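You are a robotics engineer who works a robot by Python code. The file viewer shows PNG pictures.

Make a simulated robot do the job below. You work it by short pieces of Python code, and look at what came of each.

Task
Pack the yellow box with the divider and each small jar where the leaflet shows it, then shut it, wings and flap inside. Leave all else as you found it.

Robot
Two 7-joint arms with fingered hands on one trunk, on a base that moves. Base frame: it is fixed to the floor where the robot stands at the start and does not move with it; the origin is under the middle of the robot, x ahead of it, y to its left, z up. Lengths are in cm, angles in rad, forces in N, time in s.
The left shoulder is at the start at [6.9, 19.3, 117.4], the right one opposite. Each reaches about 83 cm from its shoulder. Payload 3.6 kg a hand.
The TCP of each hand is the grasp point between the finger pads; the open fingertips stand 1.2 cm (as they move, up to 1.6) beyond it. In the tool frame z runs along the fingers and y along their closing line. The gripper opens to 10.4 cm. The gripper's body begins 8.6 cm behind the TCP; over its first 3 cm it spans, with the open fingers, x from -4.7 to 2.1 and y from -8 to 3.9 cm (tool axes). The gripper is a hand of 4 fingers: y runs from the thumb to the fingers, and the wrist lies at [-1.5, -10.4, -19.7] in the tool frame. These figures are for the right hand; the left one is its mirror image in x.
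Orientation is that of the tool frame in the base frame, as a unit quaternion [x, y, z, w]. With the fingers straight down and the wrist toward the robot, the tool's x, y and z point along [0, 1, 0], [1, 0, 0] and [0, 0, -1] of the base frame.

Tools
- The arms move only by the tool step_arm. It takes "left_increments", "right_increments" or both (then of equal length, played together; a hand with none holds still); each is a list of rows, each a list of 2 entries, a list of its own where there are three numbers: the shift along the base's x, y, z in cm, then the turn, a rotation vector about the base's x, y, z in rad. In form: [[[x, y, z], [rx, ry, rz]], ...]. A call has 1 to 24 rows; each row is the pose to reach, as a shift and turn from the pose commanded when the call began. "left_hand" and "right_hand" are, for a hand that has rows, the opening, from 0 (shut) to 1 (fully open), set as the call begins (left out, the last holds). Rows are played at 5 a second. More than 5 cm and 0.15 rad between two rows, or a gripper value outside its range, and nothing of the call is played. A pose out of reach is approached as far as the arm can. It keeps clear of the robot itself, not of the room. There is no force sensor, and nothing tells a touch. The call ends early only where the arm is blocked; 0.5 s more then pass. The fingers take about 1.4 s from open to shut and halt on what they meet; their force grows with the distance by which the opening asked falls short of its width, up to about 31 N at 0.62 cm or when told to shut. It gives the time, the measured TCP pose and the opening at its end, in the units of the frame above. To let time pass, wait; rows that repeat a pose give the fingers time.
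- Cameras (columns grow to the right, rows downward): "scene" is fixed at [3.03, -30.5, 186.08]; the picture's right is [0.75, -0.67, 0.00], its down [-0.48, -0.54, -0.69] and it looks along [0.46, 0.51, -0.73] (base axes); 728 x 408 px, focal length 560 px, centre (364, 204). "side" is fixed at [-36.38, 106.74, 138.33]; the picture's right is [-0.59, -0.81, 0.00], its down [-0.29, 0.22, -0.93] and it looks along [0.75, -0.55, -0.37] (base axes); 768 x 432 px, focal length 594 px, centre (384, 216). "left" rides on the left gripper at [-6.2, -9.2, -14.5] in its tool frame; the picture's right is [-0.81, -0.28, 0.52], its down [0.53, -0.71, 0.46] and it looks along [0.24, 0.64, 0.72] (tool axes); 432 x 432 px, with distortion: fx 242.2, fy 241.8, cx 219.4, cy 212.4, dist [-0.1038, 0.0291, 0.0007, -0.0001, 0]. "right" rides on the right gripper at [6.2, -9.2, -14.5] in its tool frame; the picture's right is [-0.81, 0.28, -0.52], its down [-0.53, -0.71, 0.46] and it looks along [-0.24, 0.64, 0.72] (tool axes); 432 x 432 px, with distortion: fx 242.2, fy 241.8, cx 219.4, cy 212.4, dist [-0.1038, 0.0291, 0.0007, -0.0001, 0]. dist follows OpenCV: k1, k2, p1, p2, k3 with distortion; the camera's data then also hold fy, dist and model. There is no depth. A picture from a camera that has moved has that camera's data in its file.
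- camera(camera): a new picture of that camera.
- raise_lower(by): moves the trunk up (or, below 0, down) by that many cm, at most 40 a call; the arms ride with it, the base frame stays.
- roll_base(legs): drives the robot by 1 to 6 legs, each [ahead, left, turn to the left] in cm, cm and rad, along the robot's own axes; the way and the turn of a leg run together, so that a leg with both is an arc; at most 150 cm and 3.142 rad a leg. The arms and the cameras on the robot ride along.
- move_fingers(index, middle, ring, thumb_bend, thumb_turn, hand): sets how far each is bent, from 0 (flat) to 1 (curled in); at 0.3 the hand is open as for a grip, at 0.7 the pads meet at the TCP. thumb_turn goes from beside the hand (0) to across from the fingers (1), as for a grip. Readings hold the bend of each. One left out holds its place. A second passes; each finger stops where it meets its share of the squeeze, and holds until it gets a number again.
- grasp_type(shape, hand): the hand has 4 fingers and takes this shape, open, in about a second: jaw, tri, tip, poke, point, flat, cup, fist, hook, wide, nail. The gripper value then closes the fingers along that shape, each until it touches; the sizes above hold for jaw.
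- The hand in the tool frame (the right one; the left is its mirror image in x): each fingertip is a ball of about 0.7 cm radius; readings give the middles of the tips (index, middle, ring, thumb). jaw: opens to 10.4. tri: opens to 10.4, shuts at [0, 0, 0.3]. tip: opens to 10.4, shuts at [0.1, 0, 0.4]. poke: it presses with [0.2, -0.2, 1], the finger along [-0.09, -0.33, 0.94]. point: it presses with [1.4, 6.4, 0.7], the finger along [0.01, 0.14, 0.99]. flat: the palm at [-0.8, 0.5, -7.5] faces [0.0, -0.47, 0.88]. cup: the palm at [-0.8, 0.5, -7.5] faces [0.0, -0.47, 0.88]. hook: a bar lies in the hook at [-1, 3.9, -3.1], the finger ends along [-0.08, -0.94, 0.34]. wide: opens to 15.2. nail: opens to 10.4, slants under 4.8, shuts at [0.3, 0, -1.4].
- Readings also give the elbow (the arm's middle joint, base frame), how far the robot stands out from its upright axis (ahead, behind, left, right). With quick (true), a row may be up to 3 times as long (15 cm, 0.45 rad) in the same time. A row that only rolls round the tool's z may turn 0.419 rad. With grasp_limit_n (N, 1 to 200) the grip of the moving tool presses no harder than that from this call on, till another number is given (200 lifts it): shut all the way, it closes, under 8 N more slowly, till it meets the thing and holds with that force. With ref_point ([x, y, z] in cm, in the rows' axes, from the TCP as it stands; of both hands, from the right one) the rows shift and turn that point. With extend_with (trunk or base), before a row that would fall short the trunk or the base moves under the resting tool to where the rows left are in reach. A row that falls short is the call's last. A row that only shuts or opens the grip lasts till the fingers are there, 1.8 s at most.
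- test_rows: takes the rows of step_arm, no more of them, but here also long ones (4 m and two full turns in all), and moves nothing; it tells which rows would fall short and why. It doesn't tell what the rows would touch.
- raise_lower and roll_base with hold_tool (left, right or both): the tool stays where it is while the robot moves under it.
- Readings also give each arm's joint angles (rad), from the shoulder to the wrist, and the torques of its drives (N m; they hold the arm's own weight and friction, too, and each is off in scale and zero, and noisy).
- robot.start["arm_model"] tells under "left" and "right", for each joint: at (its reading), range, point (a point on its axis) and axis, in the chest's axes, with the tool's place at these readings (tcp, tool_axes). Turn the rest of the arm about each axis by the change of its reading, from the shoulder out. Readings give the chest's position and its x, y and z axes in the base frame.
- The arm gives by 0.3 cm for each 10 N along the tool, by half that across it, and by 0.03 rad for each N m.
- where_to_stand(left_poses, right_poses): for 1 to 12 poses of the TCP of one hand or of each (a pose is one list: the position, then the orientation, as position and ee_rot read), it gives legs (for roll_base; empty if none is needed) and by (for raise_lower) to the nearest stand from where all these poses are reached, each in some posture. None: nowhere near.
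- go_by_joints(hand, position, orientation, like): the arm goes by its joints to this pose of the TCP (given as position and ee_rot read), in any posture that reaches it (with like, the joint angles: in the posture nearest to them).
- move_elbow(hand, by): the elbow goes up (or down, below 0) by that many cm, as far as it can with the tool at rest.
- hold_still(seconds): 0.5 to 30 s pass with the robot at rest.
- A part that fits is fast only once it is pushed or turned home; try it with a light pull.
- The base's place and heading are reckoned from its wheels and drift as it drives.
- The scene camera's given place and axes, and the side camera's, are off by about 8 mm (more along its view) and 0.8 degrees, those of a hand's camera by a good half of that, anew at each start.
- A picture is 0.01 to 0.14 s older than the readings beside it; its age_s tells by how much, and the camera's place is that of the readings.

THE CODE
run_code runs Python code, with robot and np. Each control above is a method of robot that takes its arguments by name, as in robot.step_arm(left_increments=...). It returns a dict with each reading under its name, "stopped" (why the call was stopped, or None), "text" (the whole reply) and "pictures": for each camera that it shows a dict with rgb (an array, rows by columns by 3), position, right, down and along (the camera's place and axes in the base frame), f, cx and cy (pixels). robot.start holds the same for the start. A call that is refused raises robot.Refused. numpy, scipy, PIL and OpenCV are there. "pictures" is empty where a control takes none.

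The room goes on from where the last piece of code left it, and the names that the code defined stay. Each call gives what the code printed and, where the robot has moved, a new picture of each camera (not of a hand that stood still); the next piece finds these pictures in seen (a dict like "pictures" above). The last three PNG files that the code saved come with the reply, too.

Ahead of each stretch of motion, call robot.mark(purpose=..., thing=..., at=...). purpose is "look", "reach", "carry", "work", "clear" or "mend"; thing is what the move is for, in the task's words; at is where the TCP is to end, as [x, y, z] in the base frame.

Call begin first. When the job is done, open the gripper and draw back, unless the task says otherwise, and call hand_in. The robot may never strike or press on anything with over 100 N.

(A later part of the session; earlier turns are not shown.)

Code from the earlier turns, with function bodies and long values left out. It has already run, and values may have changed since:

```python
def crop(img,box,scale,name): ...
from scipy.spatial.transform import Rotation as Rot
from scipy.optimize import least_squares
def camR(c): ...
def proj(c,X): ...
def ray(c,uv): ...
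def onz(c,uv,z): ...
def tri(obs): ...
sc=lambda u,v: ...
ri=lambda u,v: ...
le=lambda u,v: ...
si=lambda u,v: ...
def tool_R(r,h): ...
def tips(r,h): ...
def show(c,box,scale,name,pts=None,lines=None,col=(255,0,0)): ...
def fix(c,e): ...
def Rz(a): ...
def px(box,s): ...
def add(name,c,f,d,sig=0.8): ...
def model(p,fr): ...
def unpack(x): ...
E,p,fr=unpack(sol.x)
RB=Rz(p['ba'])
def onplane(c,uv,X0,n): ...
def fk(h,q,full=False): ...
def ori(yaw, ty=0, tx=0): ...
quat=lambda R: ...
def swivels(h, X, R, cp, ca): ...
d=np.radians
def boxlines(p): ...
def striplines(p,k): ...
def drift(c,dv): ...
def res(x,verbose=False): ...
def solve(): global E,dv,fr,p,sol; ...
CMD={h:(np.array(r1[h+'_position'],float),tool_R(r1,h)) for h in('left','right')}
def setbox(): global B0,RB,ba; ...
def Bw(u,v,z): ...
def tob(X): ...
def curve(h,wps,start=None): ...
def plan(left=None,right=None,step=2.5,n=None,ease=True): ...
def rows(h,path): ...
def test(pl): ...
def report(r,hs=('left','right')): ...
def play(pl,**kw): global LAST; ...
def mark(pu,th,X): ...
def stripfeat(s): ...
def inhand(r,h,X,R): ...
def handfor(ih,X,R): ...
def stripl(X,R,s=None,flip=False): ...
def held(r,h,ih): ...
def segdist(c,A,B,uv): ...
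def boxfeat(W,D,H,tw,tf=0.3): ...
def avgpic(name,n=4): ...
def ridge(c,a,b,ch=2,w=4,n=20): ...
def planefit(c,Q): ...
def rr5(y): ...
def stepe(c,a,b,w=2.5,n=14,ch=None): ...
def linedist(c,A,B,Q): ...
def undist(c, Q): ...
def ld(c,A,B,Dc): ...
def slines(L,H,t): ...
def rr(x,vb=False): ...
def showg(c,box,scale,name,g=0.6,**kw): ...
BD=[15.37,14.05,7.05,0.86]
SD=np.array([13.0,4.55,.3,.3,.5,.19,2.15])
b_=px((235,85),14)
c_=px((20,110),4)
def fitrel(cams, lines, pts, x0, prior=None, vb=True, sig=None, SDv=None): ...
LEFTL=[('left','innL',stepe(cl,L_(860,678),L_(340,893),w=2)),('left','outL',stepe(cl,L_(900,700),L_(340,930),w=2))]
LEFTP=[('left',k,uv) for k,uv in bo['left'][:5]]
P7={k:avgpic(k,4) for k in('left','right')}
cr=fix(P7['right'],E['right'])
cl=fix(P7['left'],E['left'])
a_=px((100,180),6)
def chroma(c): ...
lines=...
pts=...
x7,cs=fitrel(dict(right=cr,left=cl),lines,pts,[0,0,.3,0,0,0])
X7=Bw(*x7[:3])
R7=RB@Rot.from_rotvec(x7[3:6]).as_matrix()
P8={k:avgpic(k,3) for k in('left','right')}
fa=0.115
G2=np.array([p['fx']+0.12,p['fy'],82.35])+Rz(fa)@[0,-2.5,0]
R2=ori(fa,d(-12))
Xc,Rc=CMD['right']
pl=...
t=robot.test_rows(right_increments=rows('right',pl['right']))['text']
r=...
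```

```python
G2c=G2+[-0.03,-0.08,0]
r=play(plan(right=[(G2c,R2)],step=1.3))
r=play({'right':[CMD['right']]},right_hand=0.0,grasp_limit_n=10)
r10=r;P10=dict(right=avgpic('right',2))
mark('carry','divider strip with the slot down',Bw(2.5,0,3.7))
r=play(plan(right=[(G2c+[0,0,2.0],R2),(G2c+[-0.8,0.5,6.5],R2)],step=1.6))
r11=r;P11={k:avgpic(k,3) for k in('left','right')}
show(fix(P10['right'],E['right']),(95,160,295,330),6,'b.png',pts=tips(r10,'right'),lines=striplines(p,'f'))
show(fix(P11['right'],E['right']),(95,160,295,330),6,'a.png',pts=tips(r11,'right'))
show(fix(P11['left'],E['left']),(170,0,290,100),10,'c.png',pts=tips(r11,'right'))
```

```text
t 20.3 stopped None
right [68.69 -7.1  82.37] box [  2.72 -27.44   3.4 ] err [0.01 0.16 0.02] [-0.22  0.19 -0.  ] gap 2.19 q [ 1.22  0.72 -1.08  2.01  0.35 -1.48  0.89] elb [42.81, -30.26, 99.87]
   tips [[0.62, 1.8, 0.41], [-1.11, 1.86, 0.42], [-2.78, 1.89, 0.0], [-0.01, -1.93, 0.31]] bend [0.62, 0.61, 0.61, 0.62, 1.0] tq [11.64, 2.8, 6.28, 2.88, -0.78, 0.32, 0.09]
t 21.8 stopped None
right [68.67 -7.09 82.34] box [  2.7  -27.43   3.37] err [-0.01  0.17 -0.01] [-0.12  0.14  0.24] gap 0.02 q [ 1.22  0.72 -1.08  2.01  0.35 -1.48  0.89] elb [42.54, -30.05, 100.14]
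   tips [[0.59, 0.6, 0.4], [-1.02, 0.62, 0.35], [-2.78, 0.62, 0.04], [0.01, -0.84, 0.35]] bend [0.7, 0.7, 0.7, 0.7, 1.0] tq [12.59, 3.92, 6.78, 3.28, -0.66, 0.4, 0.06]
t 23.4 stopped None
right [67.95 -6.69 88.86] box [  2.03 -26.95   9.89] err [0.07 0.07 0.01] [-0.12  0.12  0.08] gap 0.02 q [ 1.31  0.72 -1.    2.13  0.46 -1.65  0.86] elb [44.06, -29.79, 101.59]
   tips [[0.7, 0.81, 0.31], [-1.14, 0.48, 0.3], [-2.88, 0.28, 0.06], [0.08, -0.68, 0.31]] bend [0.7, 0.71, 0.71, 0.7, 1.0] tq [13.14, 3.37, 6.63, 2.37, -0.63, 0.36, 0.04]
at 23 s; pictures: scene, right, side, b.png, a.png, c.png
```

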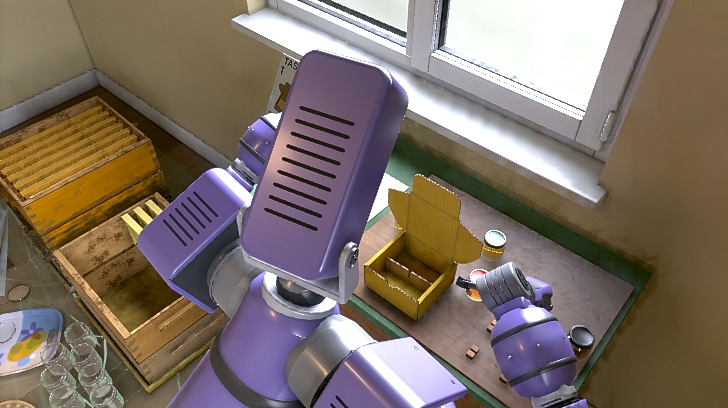

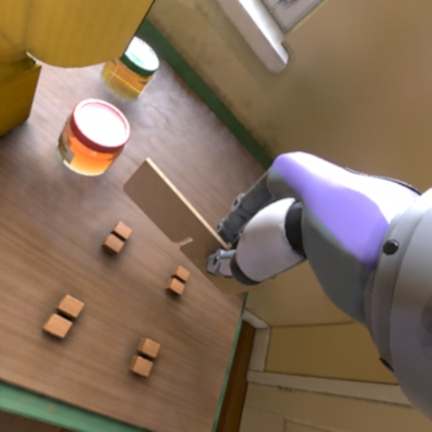

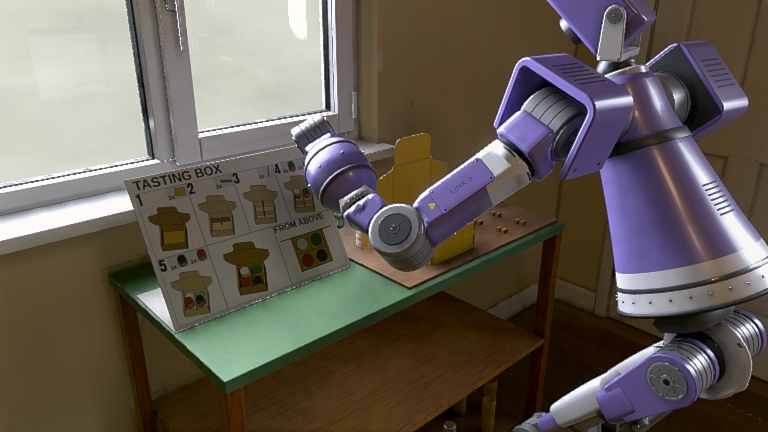

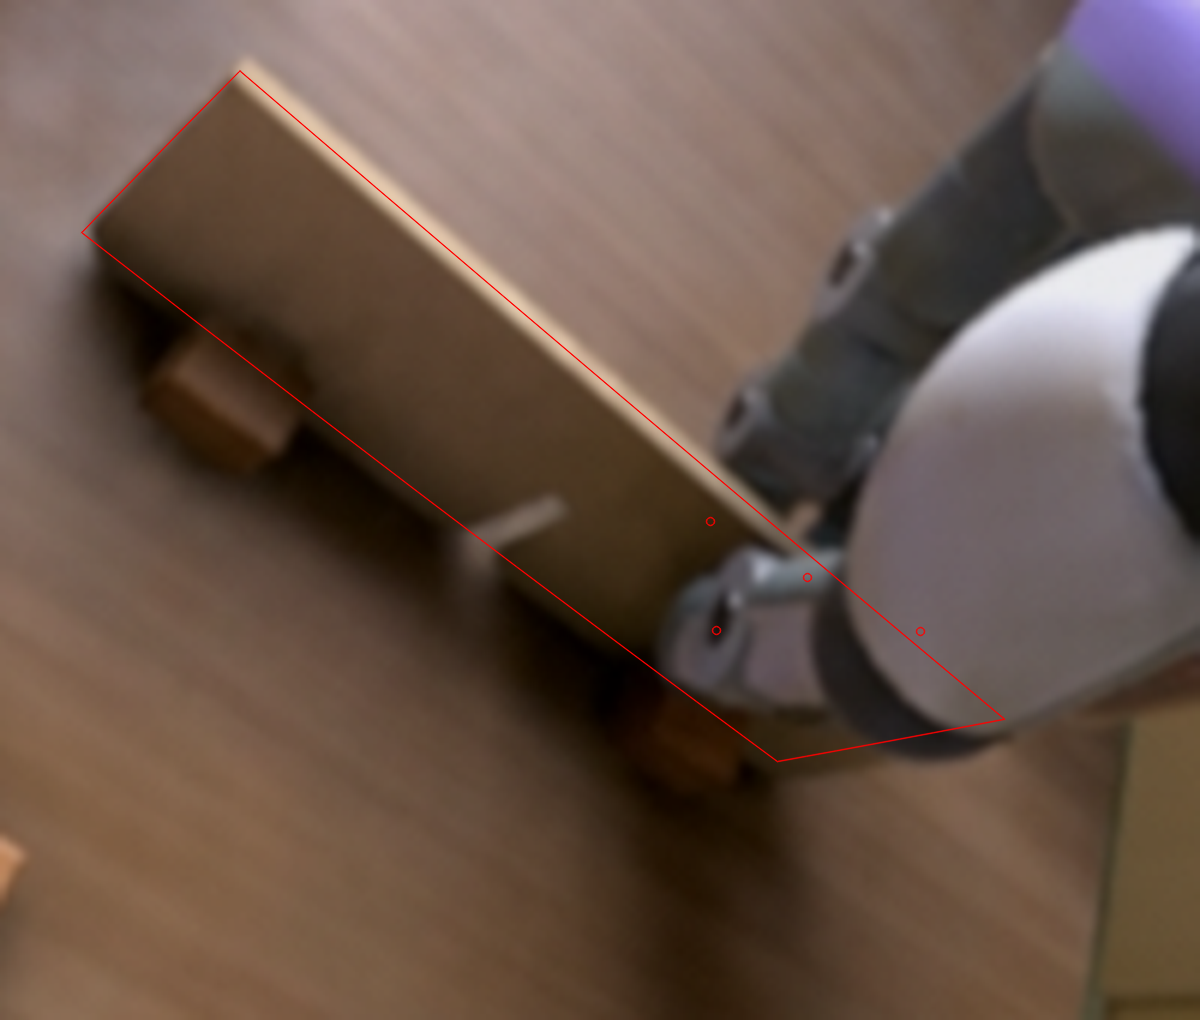

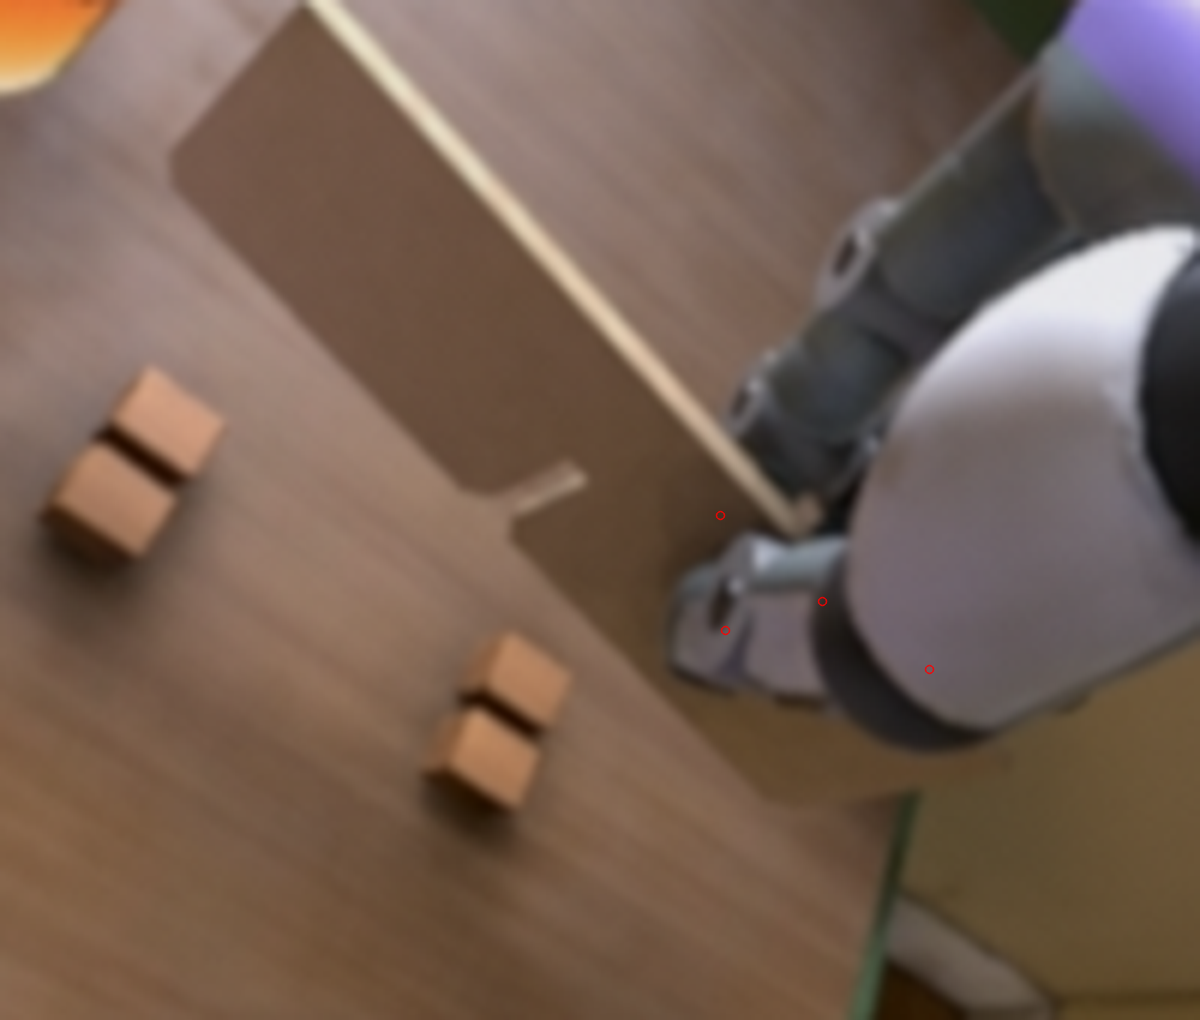

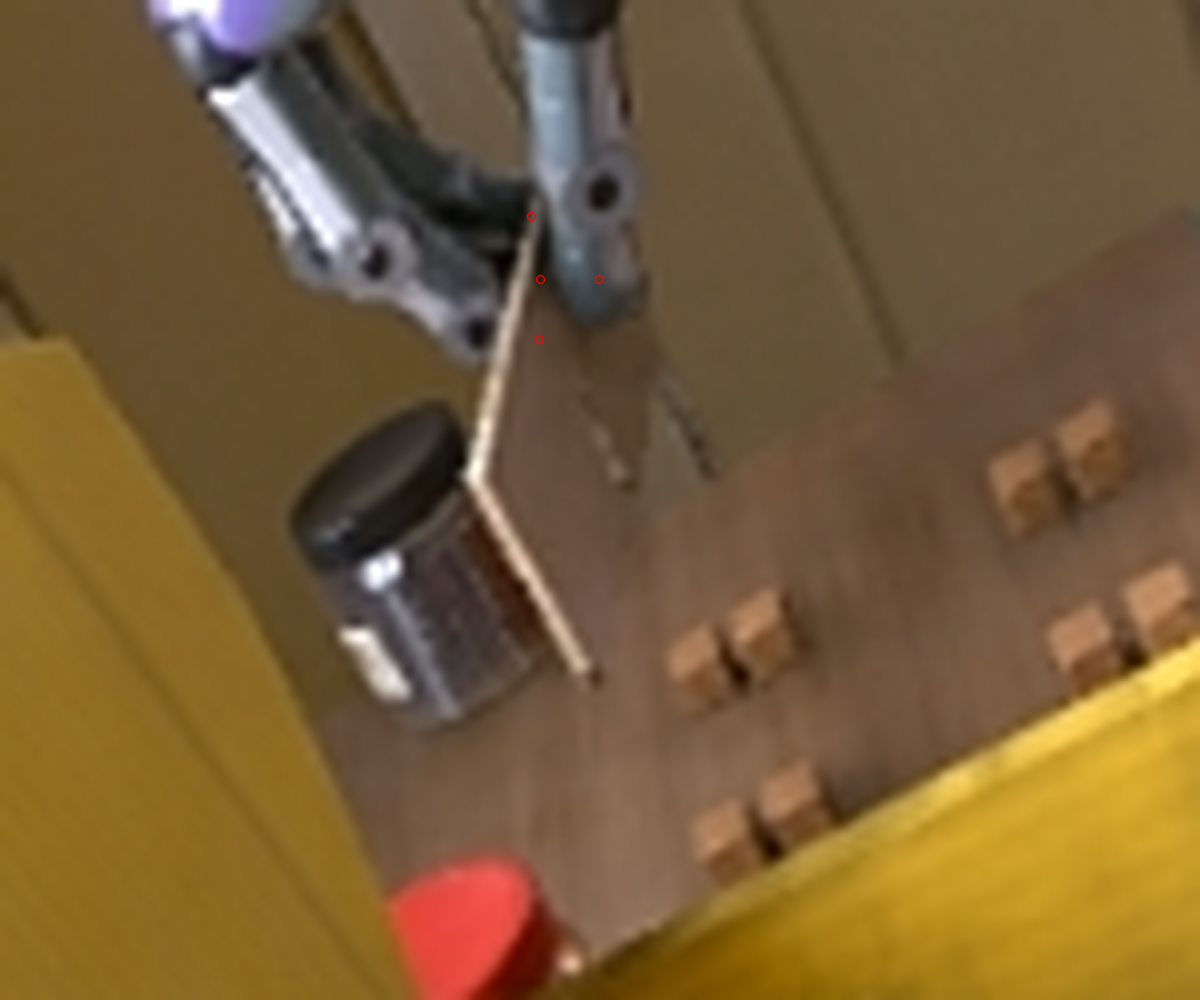

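```python
def feat2():
    L,H,t,c,w,sw,sd=SD;t=.3
    Gp=dict(TLm=[0,L/2,H],TLf=[-t/2,L/2,H],TLb=[t/2,L/2,H],TRm=[0,-L/2,H],TRb=[t/2,-L/2,H],c1f=[-t/2,L/2,c],c1m=[0,L/2,c],c1b=[t/2,L/2,c],c2f=[-t/2,L/2-c,0],c2b=[t/2,L/2-c,0],c2Rb=[t/2,-L/2+c,0],wLf=[-t/2,w,0],wRf=[-t/2,-w,0],wLb=[t/2,w,0],wRb=[t/2,-w,0],sLf=[-t/2,sw,H-sd],sRf=[-t/2,-sw,H-sd],sb=[t/2,0,H-sd])
    Gl=slines(L,H,t);Gl.update(botb=([t/2,L/2,0],[t/2,-L/2,0]),endRb=([t/2,-L/2,0],[t/2,-L/2,H]),endLb=([t/2,L/2,0],[t/2,L/2,H]))
    return Gp,Gl
def fit2(cams,lines,pts,X0,R0,slack=0.2,vb=True,extra=None):
    names=list(cams);F=boxfeat(*BD);GP,G=feat2();G1=slines(SD[0],SD[1],.3);GP1=stripfeat(SD)
    LL=[(n,k,undist(cams[n],Q)) for n,k,Q in lines]
    def rr(x,v=False):
        R=Rot.from_rotvec(x[3:6]).as_matrix()@R0;r=[];s1=np.array([x[6],x[7],.3]);R1=Rz(x[8])
        cs={n:fix(cams[n],x[9+6*i:15+6*i]) for i,n in enumerate(names)}
        for n,k,Dc in LL:
            A,B=F[k] if k in F else ([s1+R1@g for g in G1[k[2:]]] if k.startswith('1:') else [x[:3]+R@g for g in G[k]])
            e=ld(cs[n],Bw(*A),Bw(*B),Dc);r+=list(e/(2 if k=='front' else .9))
            if v: print(n,k,round(e.mean(),2),round(np.polyfit(np.linspace(0,1,len(e)),e,1)[0],2),round(e.std(),2))
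        for n,k,uv in pts:
            e=proj(cs[n],Bw(*(F[k] if k in F else (s1+R1@GP1[k[2:]] if k.startswith('1:') else x[:3]+R@GP[k]))))[0]-uv;r+=list(e/.8)
            if v: print(n,k,e,end='; ')
        for i in range(len(names)): r+=list(x[9+6*i:12+6*i]/(.03*slack))+list(x[12+6*i:15+6*i]/slack)
        r+=[x[6]/1,x[7]/1,x[8]/.3]
        return np.array(r)
    s=least_squares(rr,np.concatenate([X0,np.zeros(6+6*len(names))]),loss='soft_l1');x=s.x;sd=np.sqrt(np.diag(np.linalg.inv(s.jac.T@s.jac)))
    rr(x,vb);print('\nstrip2',x[:3],sd[:3],np.degrees(x[3:6]),np.degrees(sd[3:6]),'strip1',x[6:8],np.degrees(x[8]),sd[6:8])
    cs={n:fix(cams[n],x[9+6*i:15+6*i]) for i,n in enumerate(names)}
    for i,n in enumerate(names): print(n,np.degrees(x[9+6*i:12+6*i]),'cam shift in box',(cs[n]['position']-cams[n]['position'])@RB)
    return x,cs,Bw(*x[:3]),RB@Rot.from_rotvec(x[3:6]).as_matrix()@R0
cr=fix(P11['right'],E['right']);cl=fix(P11['left'],E['left']);a_=px((95,160),6);b_=px((170,0),10)
lines=[('right','top',ridge(cr,a_(335,20),a_(770,497))),('right','bot',stepe(cr,a_(200,210),a_(445,470))),('right','bot',stepe(cr,a_(530,560),a_(700,735),n=8)),('right','endL',stepe(cr,a_(185,140),a_(290,25),n=8)),
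('left','top',ridge(cl,b_(520,280),b_(482,440),w=3)),('left','endLm',ridge(cl,b_(490,512),b_(575,655),w=3))]
pts=[('right',k,a_(*v)) for k,v in dict(sLf=(572,460),sRf=(588,482),wLf=(462,489),wRf=(510,540),c1f=(167,160)).items()]+[('left','TLm',b_(472,478)),('left','c1m',b_(586,676))]
x11,cs,X11,R11=fit2(dict(right=cr,left=cl),lines,pts,[2,-24.5,6.5],np.eye(3),slack=0.1)
IH2=inhand(r11,'right',X11,R11);print(IH2)
show(cs['right'],(95,140,295,330),6,'a.png',lines=stripl(X11,R11,SD,True))
Xa,Ra=handfor(IH2,Bw(0,0,7.9),RB@Rz(np.pi/2));print(tob(Xa),RB.T@Ra)
```

```text
right top -0.04 0.14 0.07
right bot 0.08 -0.23 0.09
right bot -0.07 -0.06 0.07
right endL -0.05 0.06 0.03
left top 0.03 0.14 0.08
left endLm -0.0 -0.09 0.06
right sLf [ 0.06 -0.31]; right sRf [ 0.63 -0.51]; right wLf [-0.13  0.32]; right wRf [-0.14  0.11]; right c1f [-0.44 -0.03]; left TLm [ 0.12 -0.04]; left c1m [ 0.21 -0.01]; 
strip2 [  2.52 -24.51   6.54] [0.11 0.12 0.13] [ -2.29  -0.56 -10.98] [0.78 0.49 0.66] strip1 [-0.  0.] -1.052323826340604e-21 [1. 1.]
right [-0.  0. -0.] cam shift in box [ 0.    0.   -0.01]
left [-0.04  0.01  0.01] cam shift in box [-0.   -0.    0.01]
(array([3.09, 0.5 , 2.76]), array([[-0.19,  0.97, -0.17],
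       [ 0.98,  0.19, -0.01],
       [ 0.03, -0.17, -0.99]]))
[ 2.62  0.03 11.15] [[-0.97 -0.19  0.17]
 [-0.19  0.98  0.03]
 [-0.17 -0.01 -0.99]]
at 23 s; pictures: a.png
```

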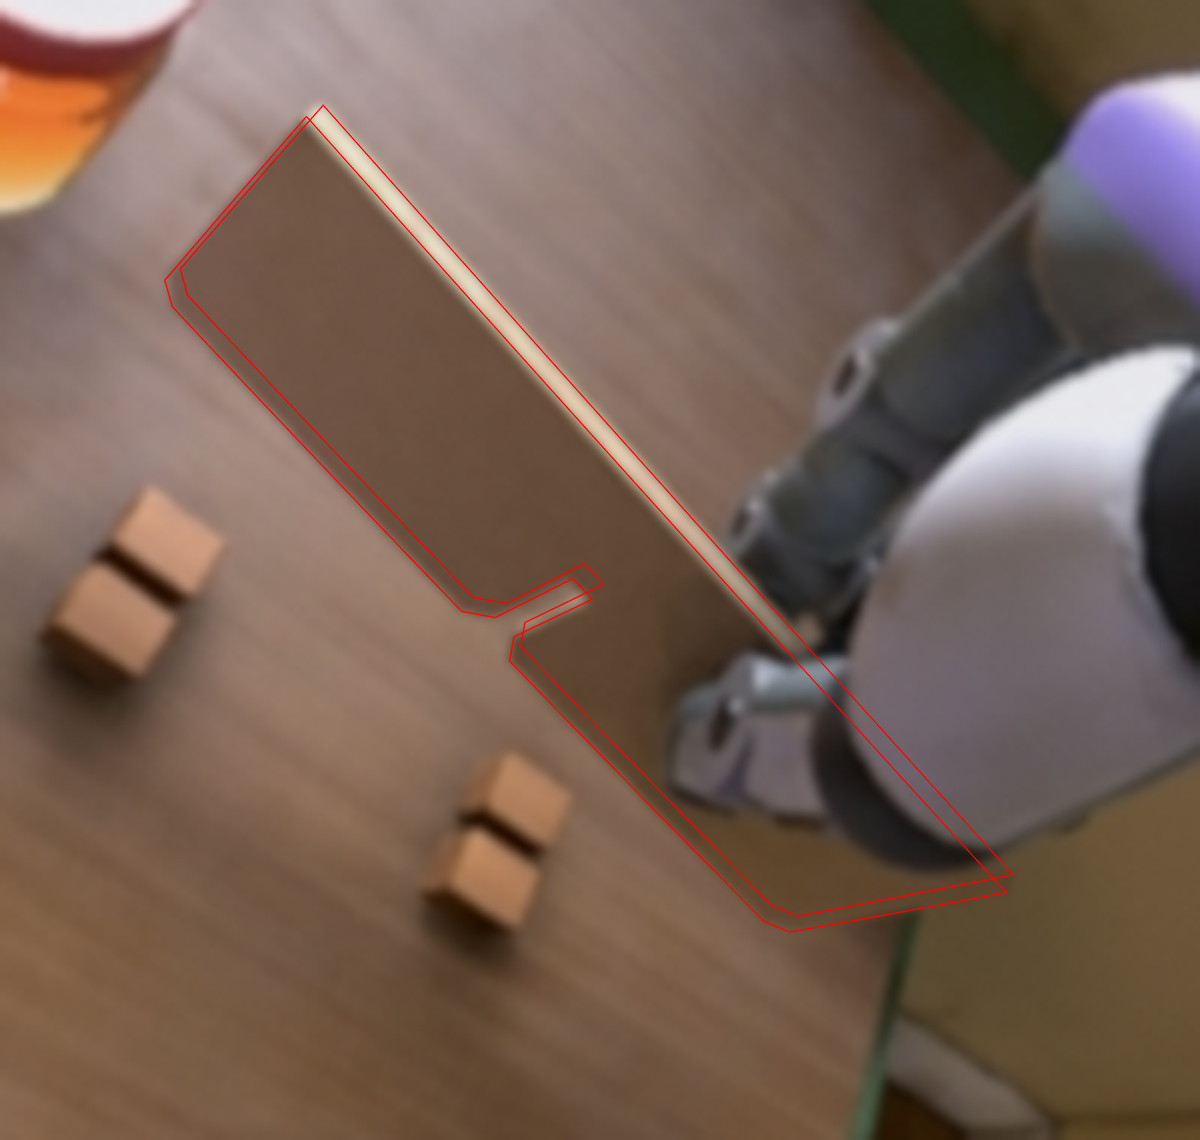

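```python
def sp(u,v,z,yaw): return handfor(IH2,Bw(u,v,z),RB@Rz(d(yaw)))
pl=plan(right=[sp(0,-21,8.6,15),sp(-2.5,-13,9.0,55),sp(-2.2,-5,8.7,82),sp(-0.6,0,7.8,90)],step=3.0)
for X,R in pl['right']:
    W=[tob(X+R@q) for q in ([-4.7,3.9,-8.6],[-3.7,4.5,-4],[0.5,4.5,-4],[-1.5,-10.4,-19.7])];Xs=X+R@IH2[0];Rs=R@IH2[1]
    print(tob(X),*W,tob(Xs+Rs@[0,-6.5,0]))
t=robot.test_rows(right_increments=rows('right',pl['right']))['text'];print(t)
```

```text
[  1.73 -26.59  10.29] [  5.85 -29.16  19.66] [  6.44 -29.07  14.95] [  6.13 -24.97  14.1 ] [ -8.78 -24.84  29.91] [  1.25 -30.55   7.17]
[  1.49 -26.04  10.75] [  5.84 -28.32  20.09] [  6.39 -28.15  15.38] [  5.75 -24.08  14.56] [ -9.07 -25.28  30.42] [  1.32 -30.     7.6 ]
[  1.23 -25.35  11.21] [  5.8  -27.3   20.52] [  6.33 -27.04  15.81] [  5.31 -23.04  15.02] [ -9.27 -25.7   30.91] [  1.41 -29.29   8.03]
[  0.97 -24.53  11.6 ] [  5.75 -26.08  20.88] [  6.23 -25.74  16.17] [  4.82 -21.86  15.41] [ -9.37 -26.07  31.33] [  1.53 -28.4    8.39]
[  0.72 -23.57  11.84] [  5.68 -24.69  21.08] [  6.1  -24.26  16.38] [  4.29 -20.54  15.66] [ -9.31 -26.35  31.59] [  1.67 -27.34   8.6 ]
[  0.47 -22.46  11.95] [  5.52 -23.02  21.19] [  5.89 -22.55  16.49] [  3.68 -19.05  15.77] [ -9.19 -26.34  31.71] [  1.83 -26.09   8.71]
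[  0.2  -21.15  12.05] [  5.28 -21.13  21.29] [  5.59 -20.62  16.59] [  2.99 -17.39  15.87] [ -8.95 -26.12  31.8 ] [  1.97 -24.61   8.8 ]
[ -0.05 -19.67  12.13] [  5.   -19.05  21.38] [  5.24 -18.51  16.67] [  2.28 -15.62  15.95] [ -8.55 -25.68  31.89] [  2.11 -22.9    8.89]
[ -0.25 -18.05  12.2 ] [  4.69 -16.84  21.44] [  4.87 -16.27  16.73] [  1.59 -13.75  16.02] [ -7.97 -25.03  31.95] [  2.29 -21.     8.95]
[ -0.35 -16.32  12.23] [  4.4  -14.53  21.48] [  4.52 -13.94  16.77] [  0.96 -11.83  16.05] [ -7.19 -24.17  31.99] [  2.51 -18.95   8.99]
[ -0.34 -14.53  12.25] [  4.17 -12.18  21.49] [  4.22 -11.59  16.78] [ 0.43 -9.91 16.07] [ -6.21 -23.12  32.  ] [  2.81 -16.79   9.  ]
[ -0.24 -12.62  12.23] [ 3.98 -9.78 21.47] [ 3.95 -9.18 16.76] [-0.   -7.95 16.05] [ -5.08 -21.84  31.98] [  3.16 -14.51   8.98]
[ -0.1  -10.58  12.18] [ 3.77 -7.29 21.42] [ 3.68 -6.7  16.71] [-0.38 -5.91 16.  ] [ -3.89 -20.28  31.93] [  3.48 -12.08   8.93]
[ 0.08 -8.46 12.1 ] [ 3.58 -4.77 21.34] [ 3.42 -4.19 16.63] [-0.7  -3.84 15.92] [ -2.67 -18.5   31.85] [ 3.8  -9.57  8.85]
[ 0.29 -6.3  12.  ] [ 3.41 -2.29 21.24] [ 3.2  -1.73 16.53] [-0.94 -1.79 15.82] [ -1.45 -16.57  31.75] [ 4.1  -7.04  8.75]
[ 0.62 -4.16 11.83] [ 3.42  0.09 21.07] [ 3.17  0.63 16.36] [-0.96  0.25 15.65] [ -0.33 -14.52  31.58] [ 4.47 -4.6   8.58]
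[ 1.3  -1.98 11.45] [ 3.86  2.41 20.69] [ 3.57  2.94 15.99] [-0.52  2.33 15.27] [  0.94 -12.39  31.2 ] [ 5.17 -2.21  8.21]
[ 2.02  0.03 11.05] [ 4.36  4.55 20.29] [ 4.05  5.06 15.58] [-0.01  4.25 14.87] [  2.17 -10.37  30.8 ] [5.9 0.  7.8]
every row is in reach
right fingertips at the last pose, as now bent (base frame): [[64.1, 20.8, 89.6], [65.8, 21.0, 89.9], [67.4, 21.4, 90.5], [65.0, 19.6, 89.7]]
at 23 s; pictures: scene, side
```

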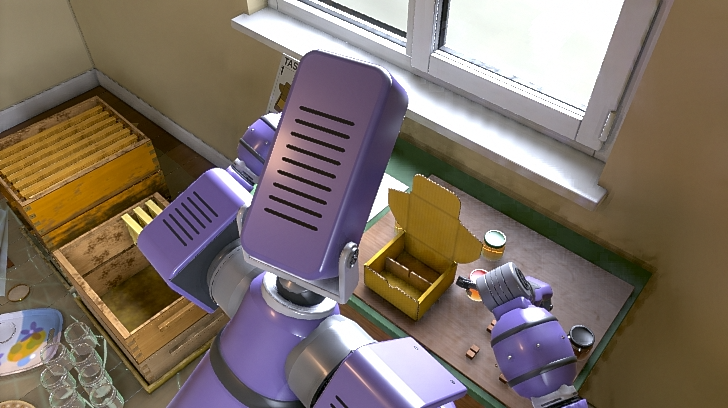

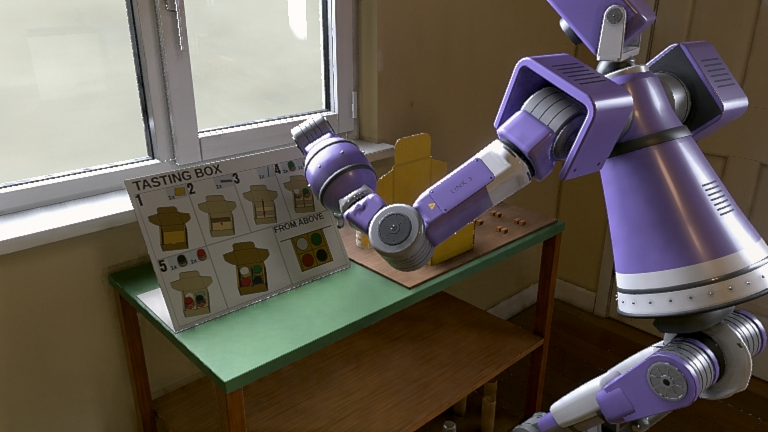

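```python
r=play(pl)
r12=r;P12={k:avgpic(k,3) for k in('left','right')}
show(fix(P12['right'],E['right']),(60,110,320,380),4.5,'a.png')
show(fix(P12['left'],E['left']),(190,20,340,190),7,'b.png')
show(fix(P12['right'],E['right']),(60,110,320,380),4.5,'c.png',lines=boxlines(p)+stripl(*held(r12,'right',IH2),SD,True))
```

```text
t 27.5 stopped None
right [64.72 20.23 89.98] box [ 1.86  0.16 11.01] err [-0.17  0.11 -0.04] [ 0.13 -0.13 -0.02] gap 0.02 q [ 1.58  0.21 -1.18  1.54  1.39 -1.23 -0.78] elb [52.95, -15.12, 104.3]
   tips [[0.6, 0.74, 0.3], [-1.14, 0.48, 0.3], [-2.88, 0.28, 0.06], [0.1, -0.75, 0.28]] bend [0.7, 0.71, 0.71, 0.7, 1.0] tq [15.34, -1.39, 6.64, 2.53, 0.24, 0.56, 0.06]
at 27 s; pictures: scene, right, side, a.png, b.png, c.png
```

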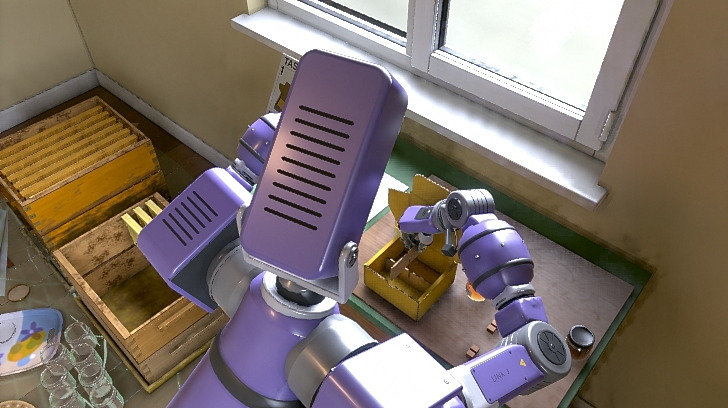

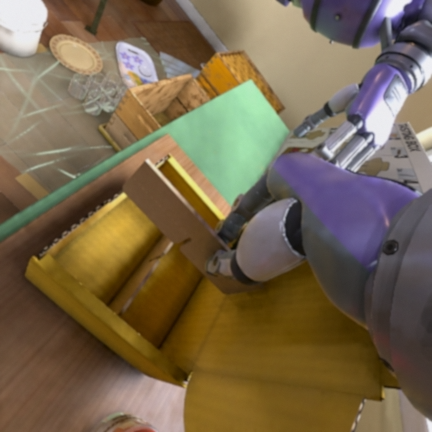

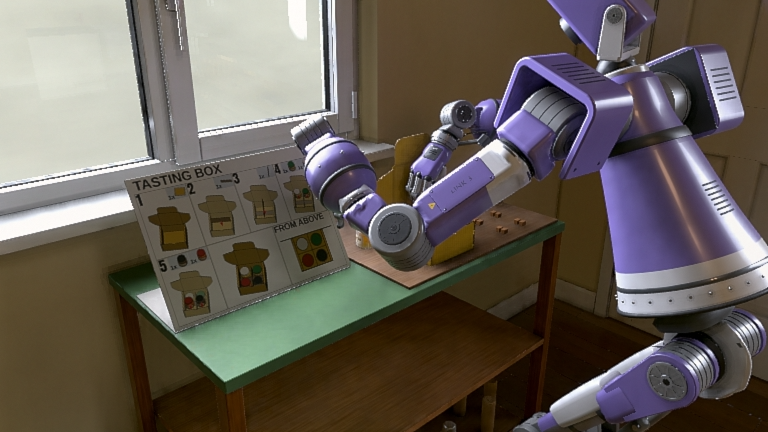

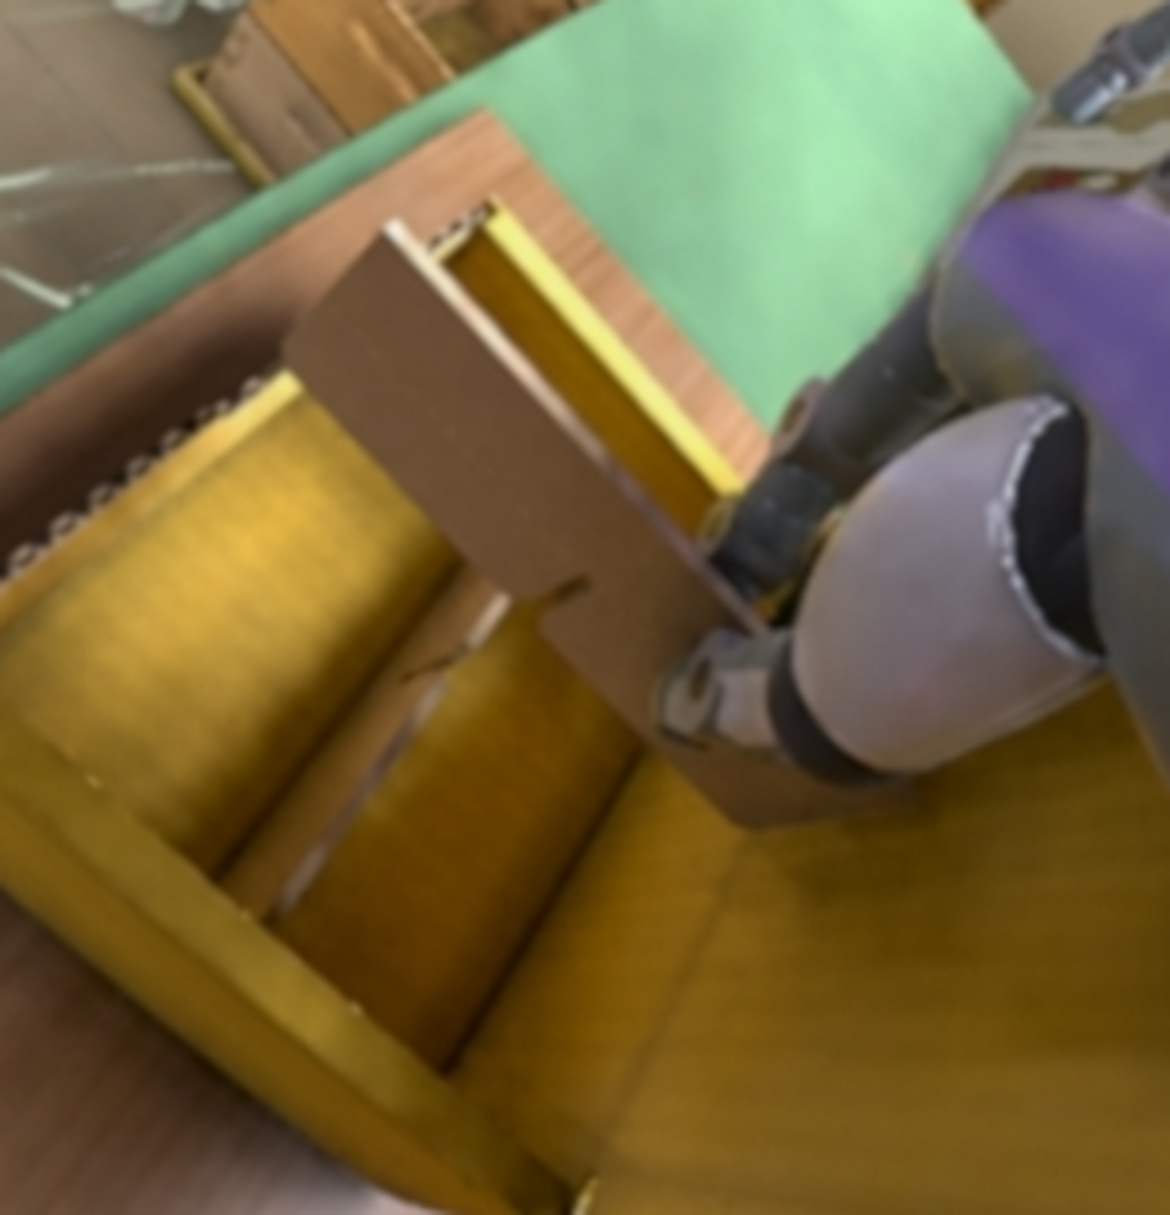

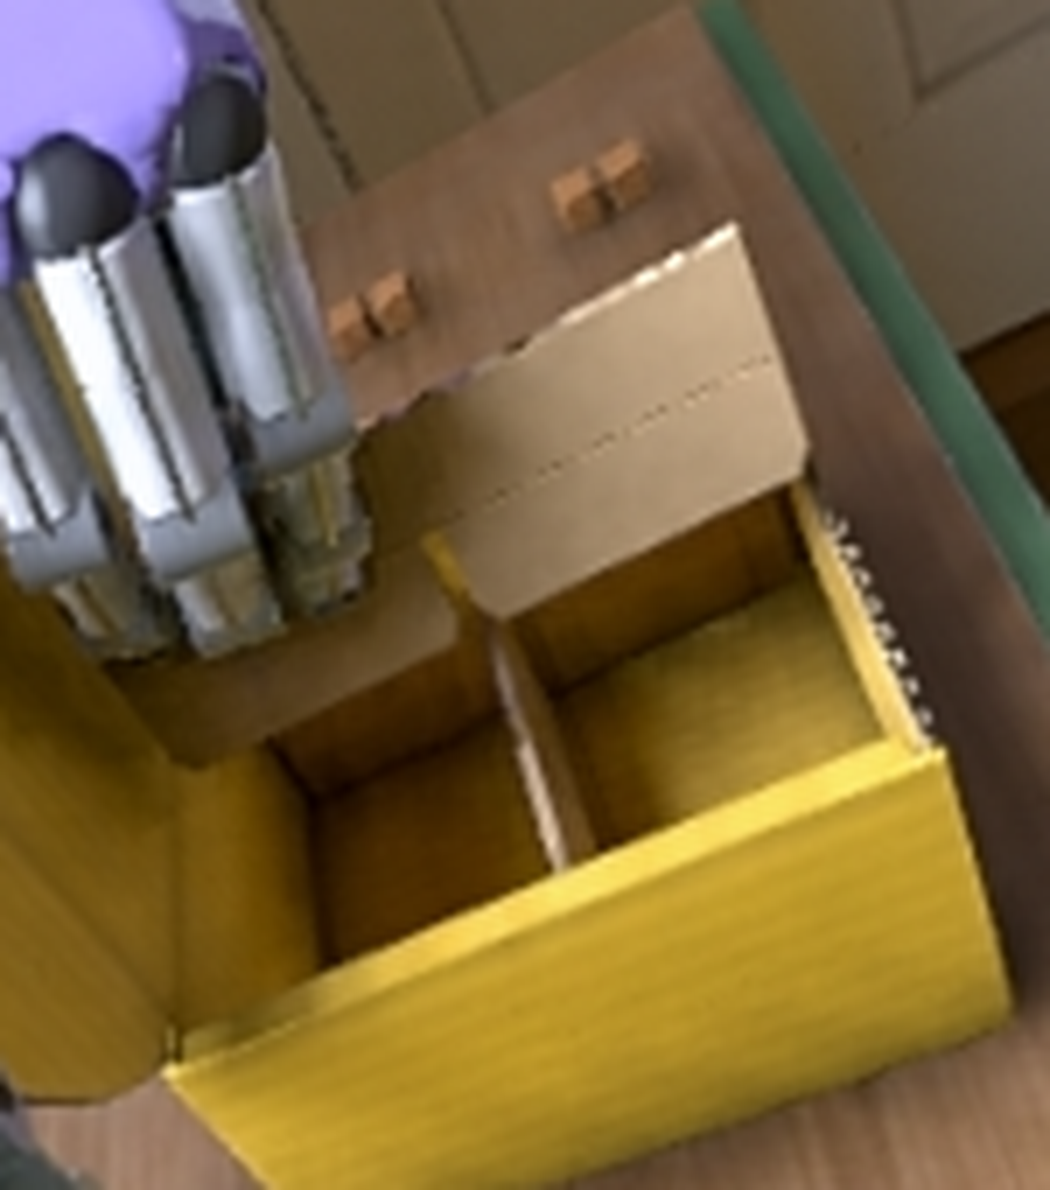

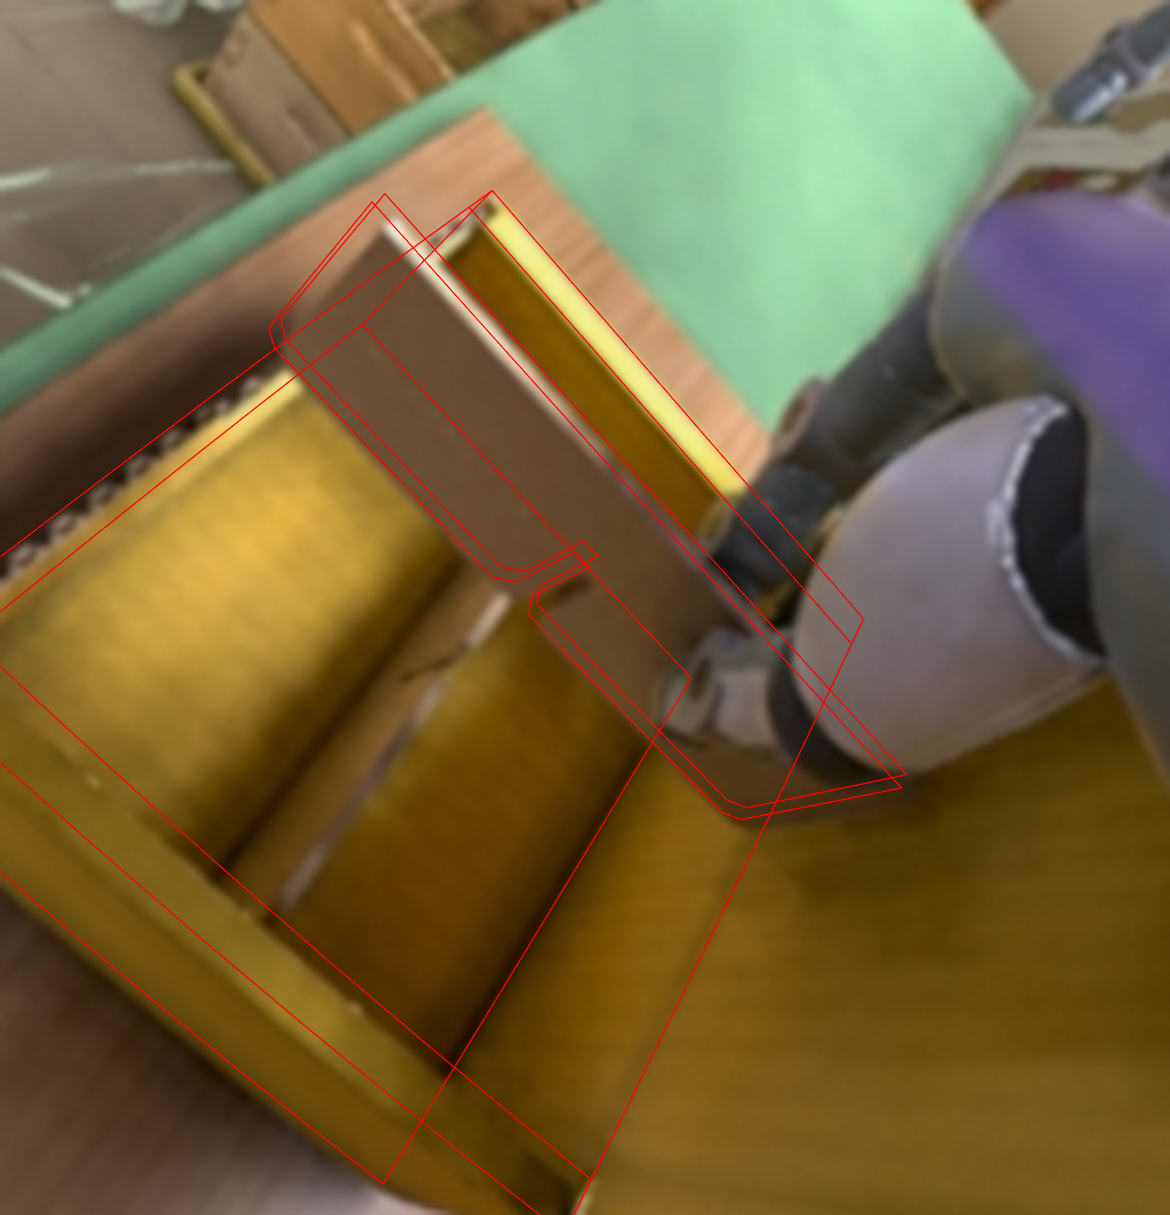

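```python
cr=fix(P12['right'],E['right']);cl=fix(P12['left'],E['left'])
showg(cr,(110,145,230,300),8,'a.png')
showg(cr,(15,225,215,400),6,'b.png')
showg(cl,(200,45,320,155),9,'c.png',g=0.7)
```

```text
at 27 s; pictures: a.png, b.png, c.png
```

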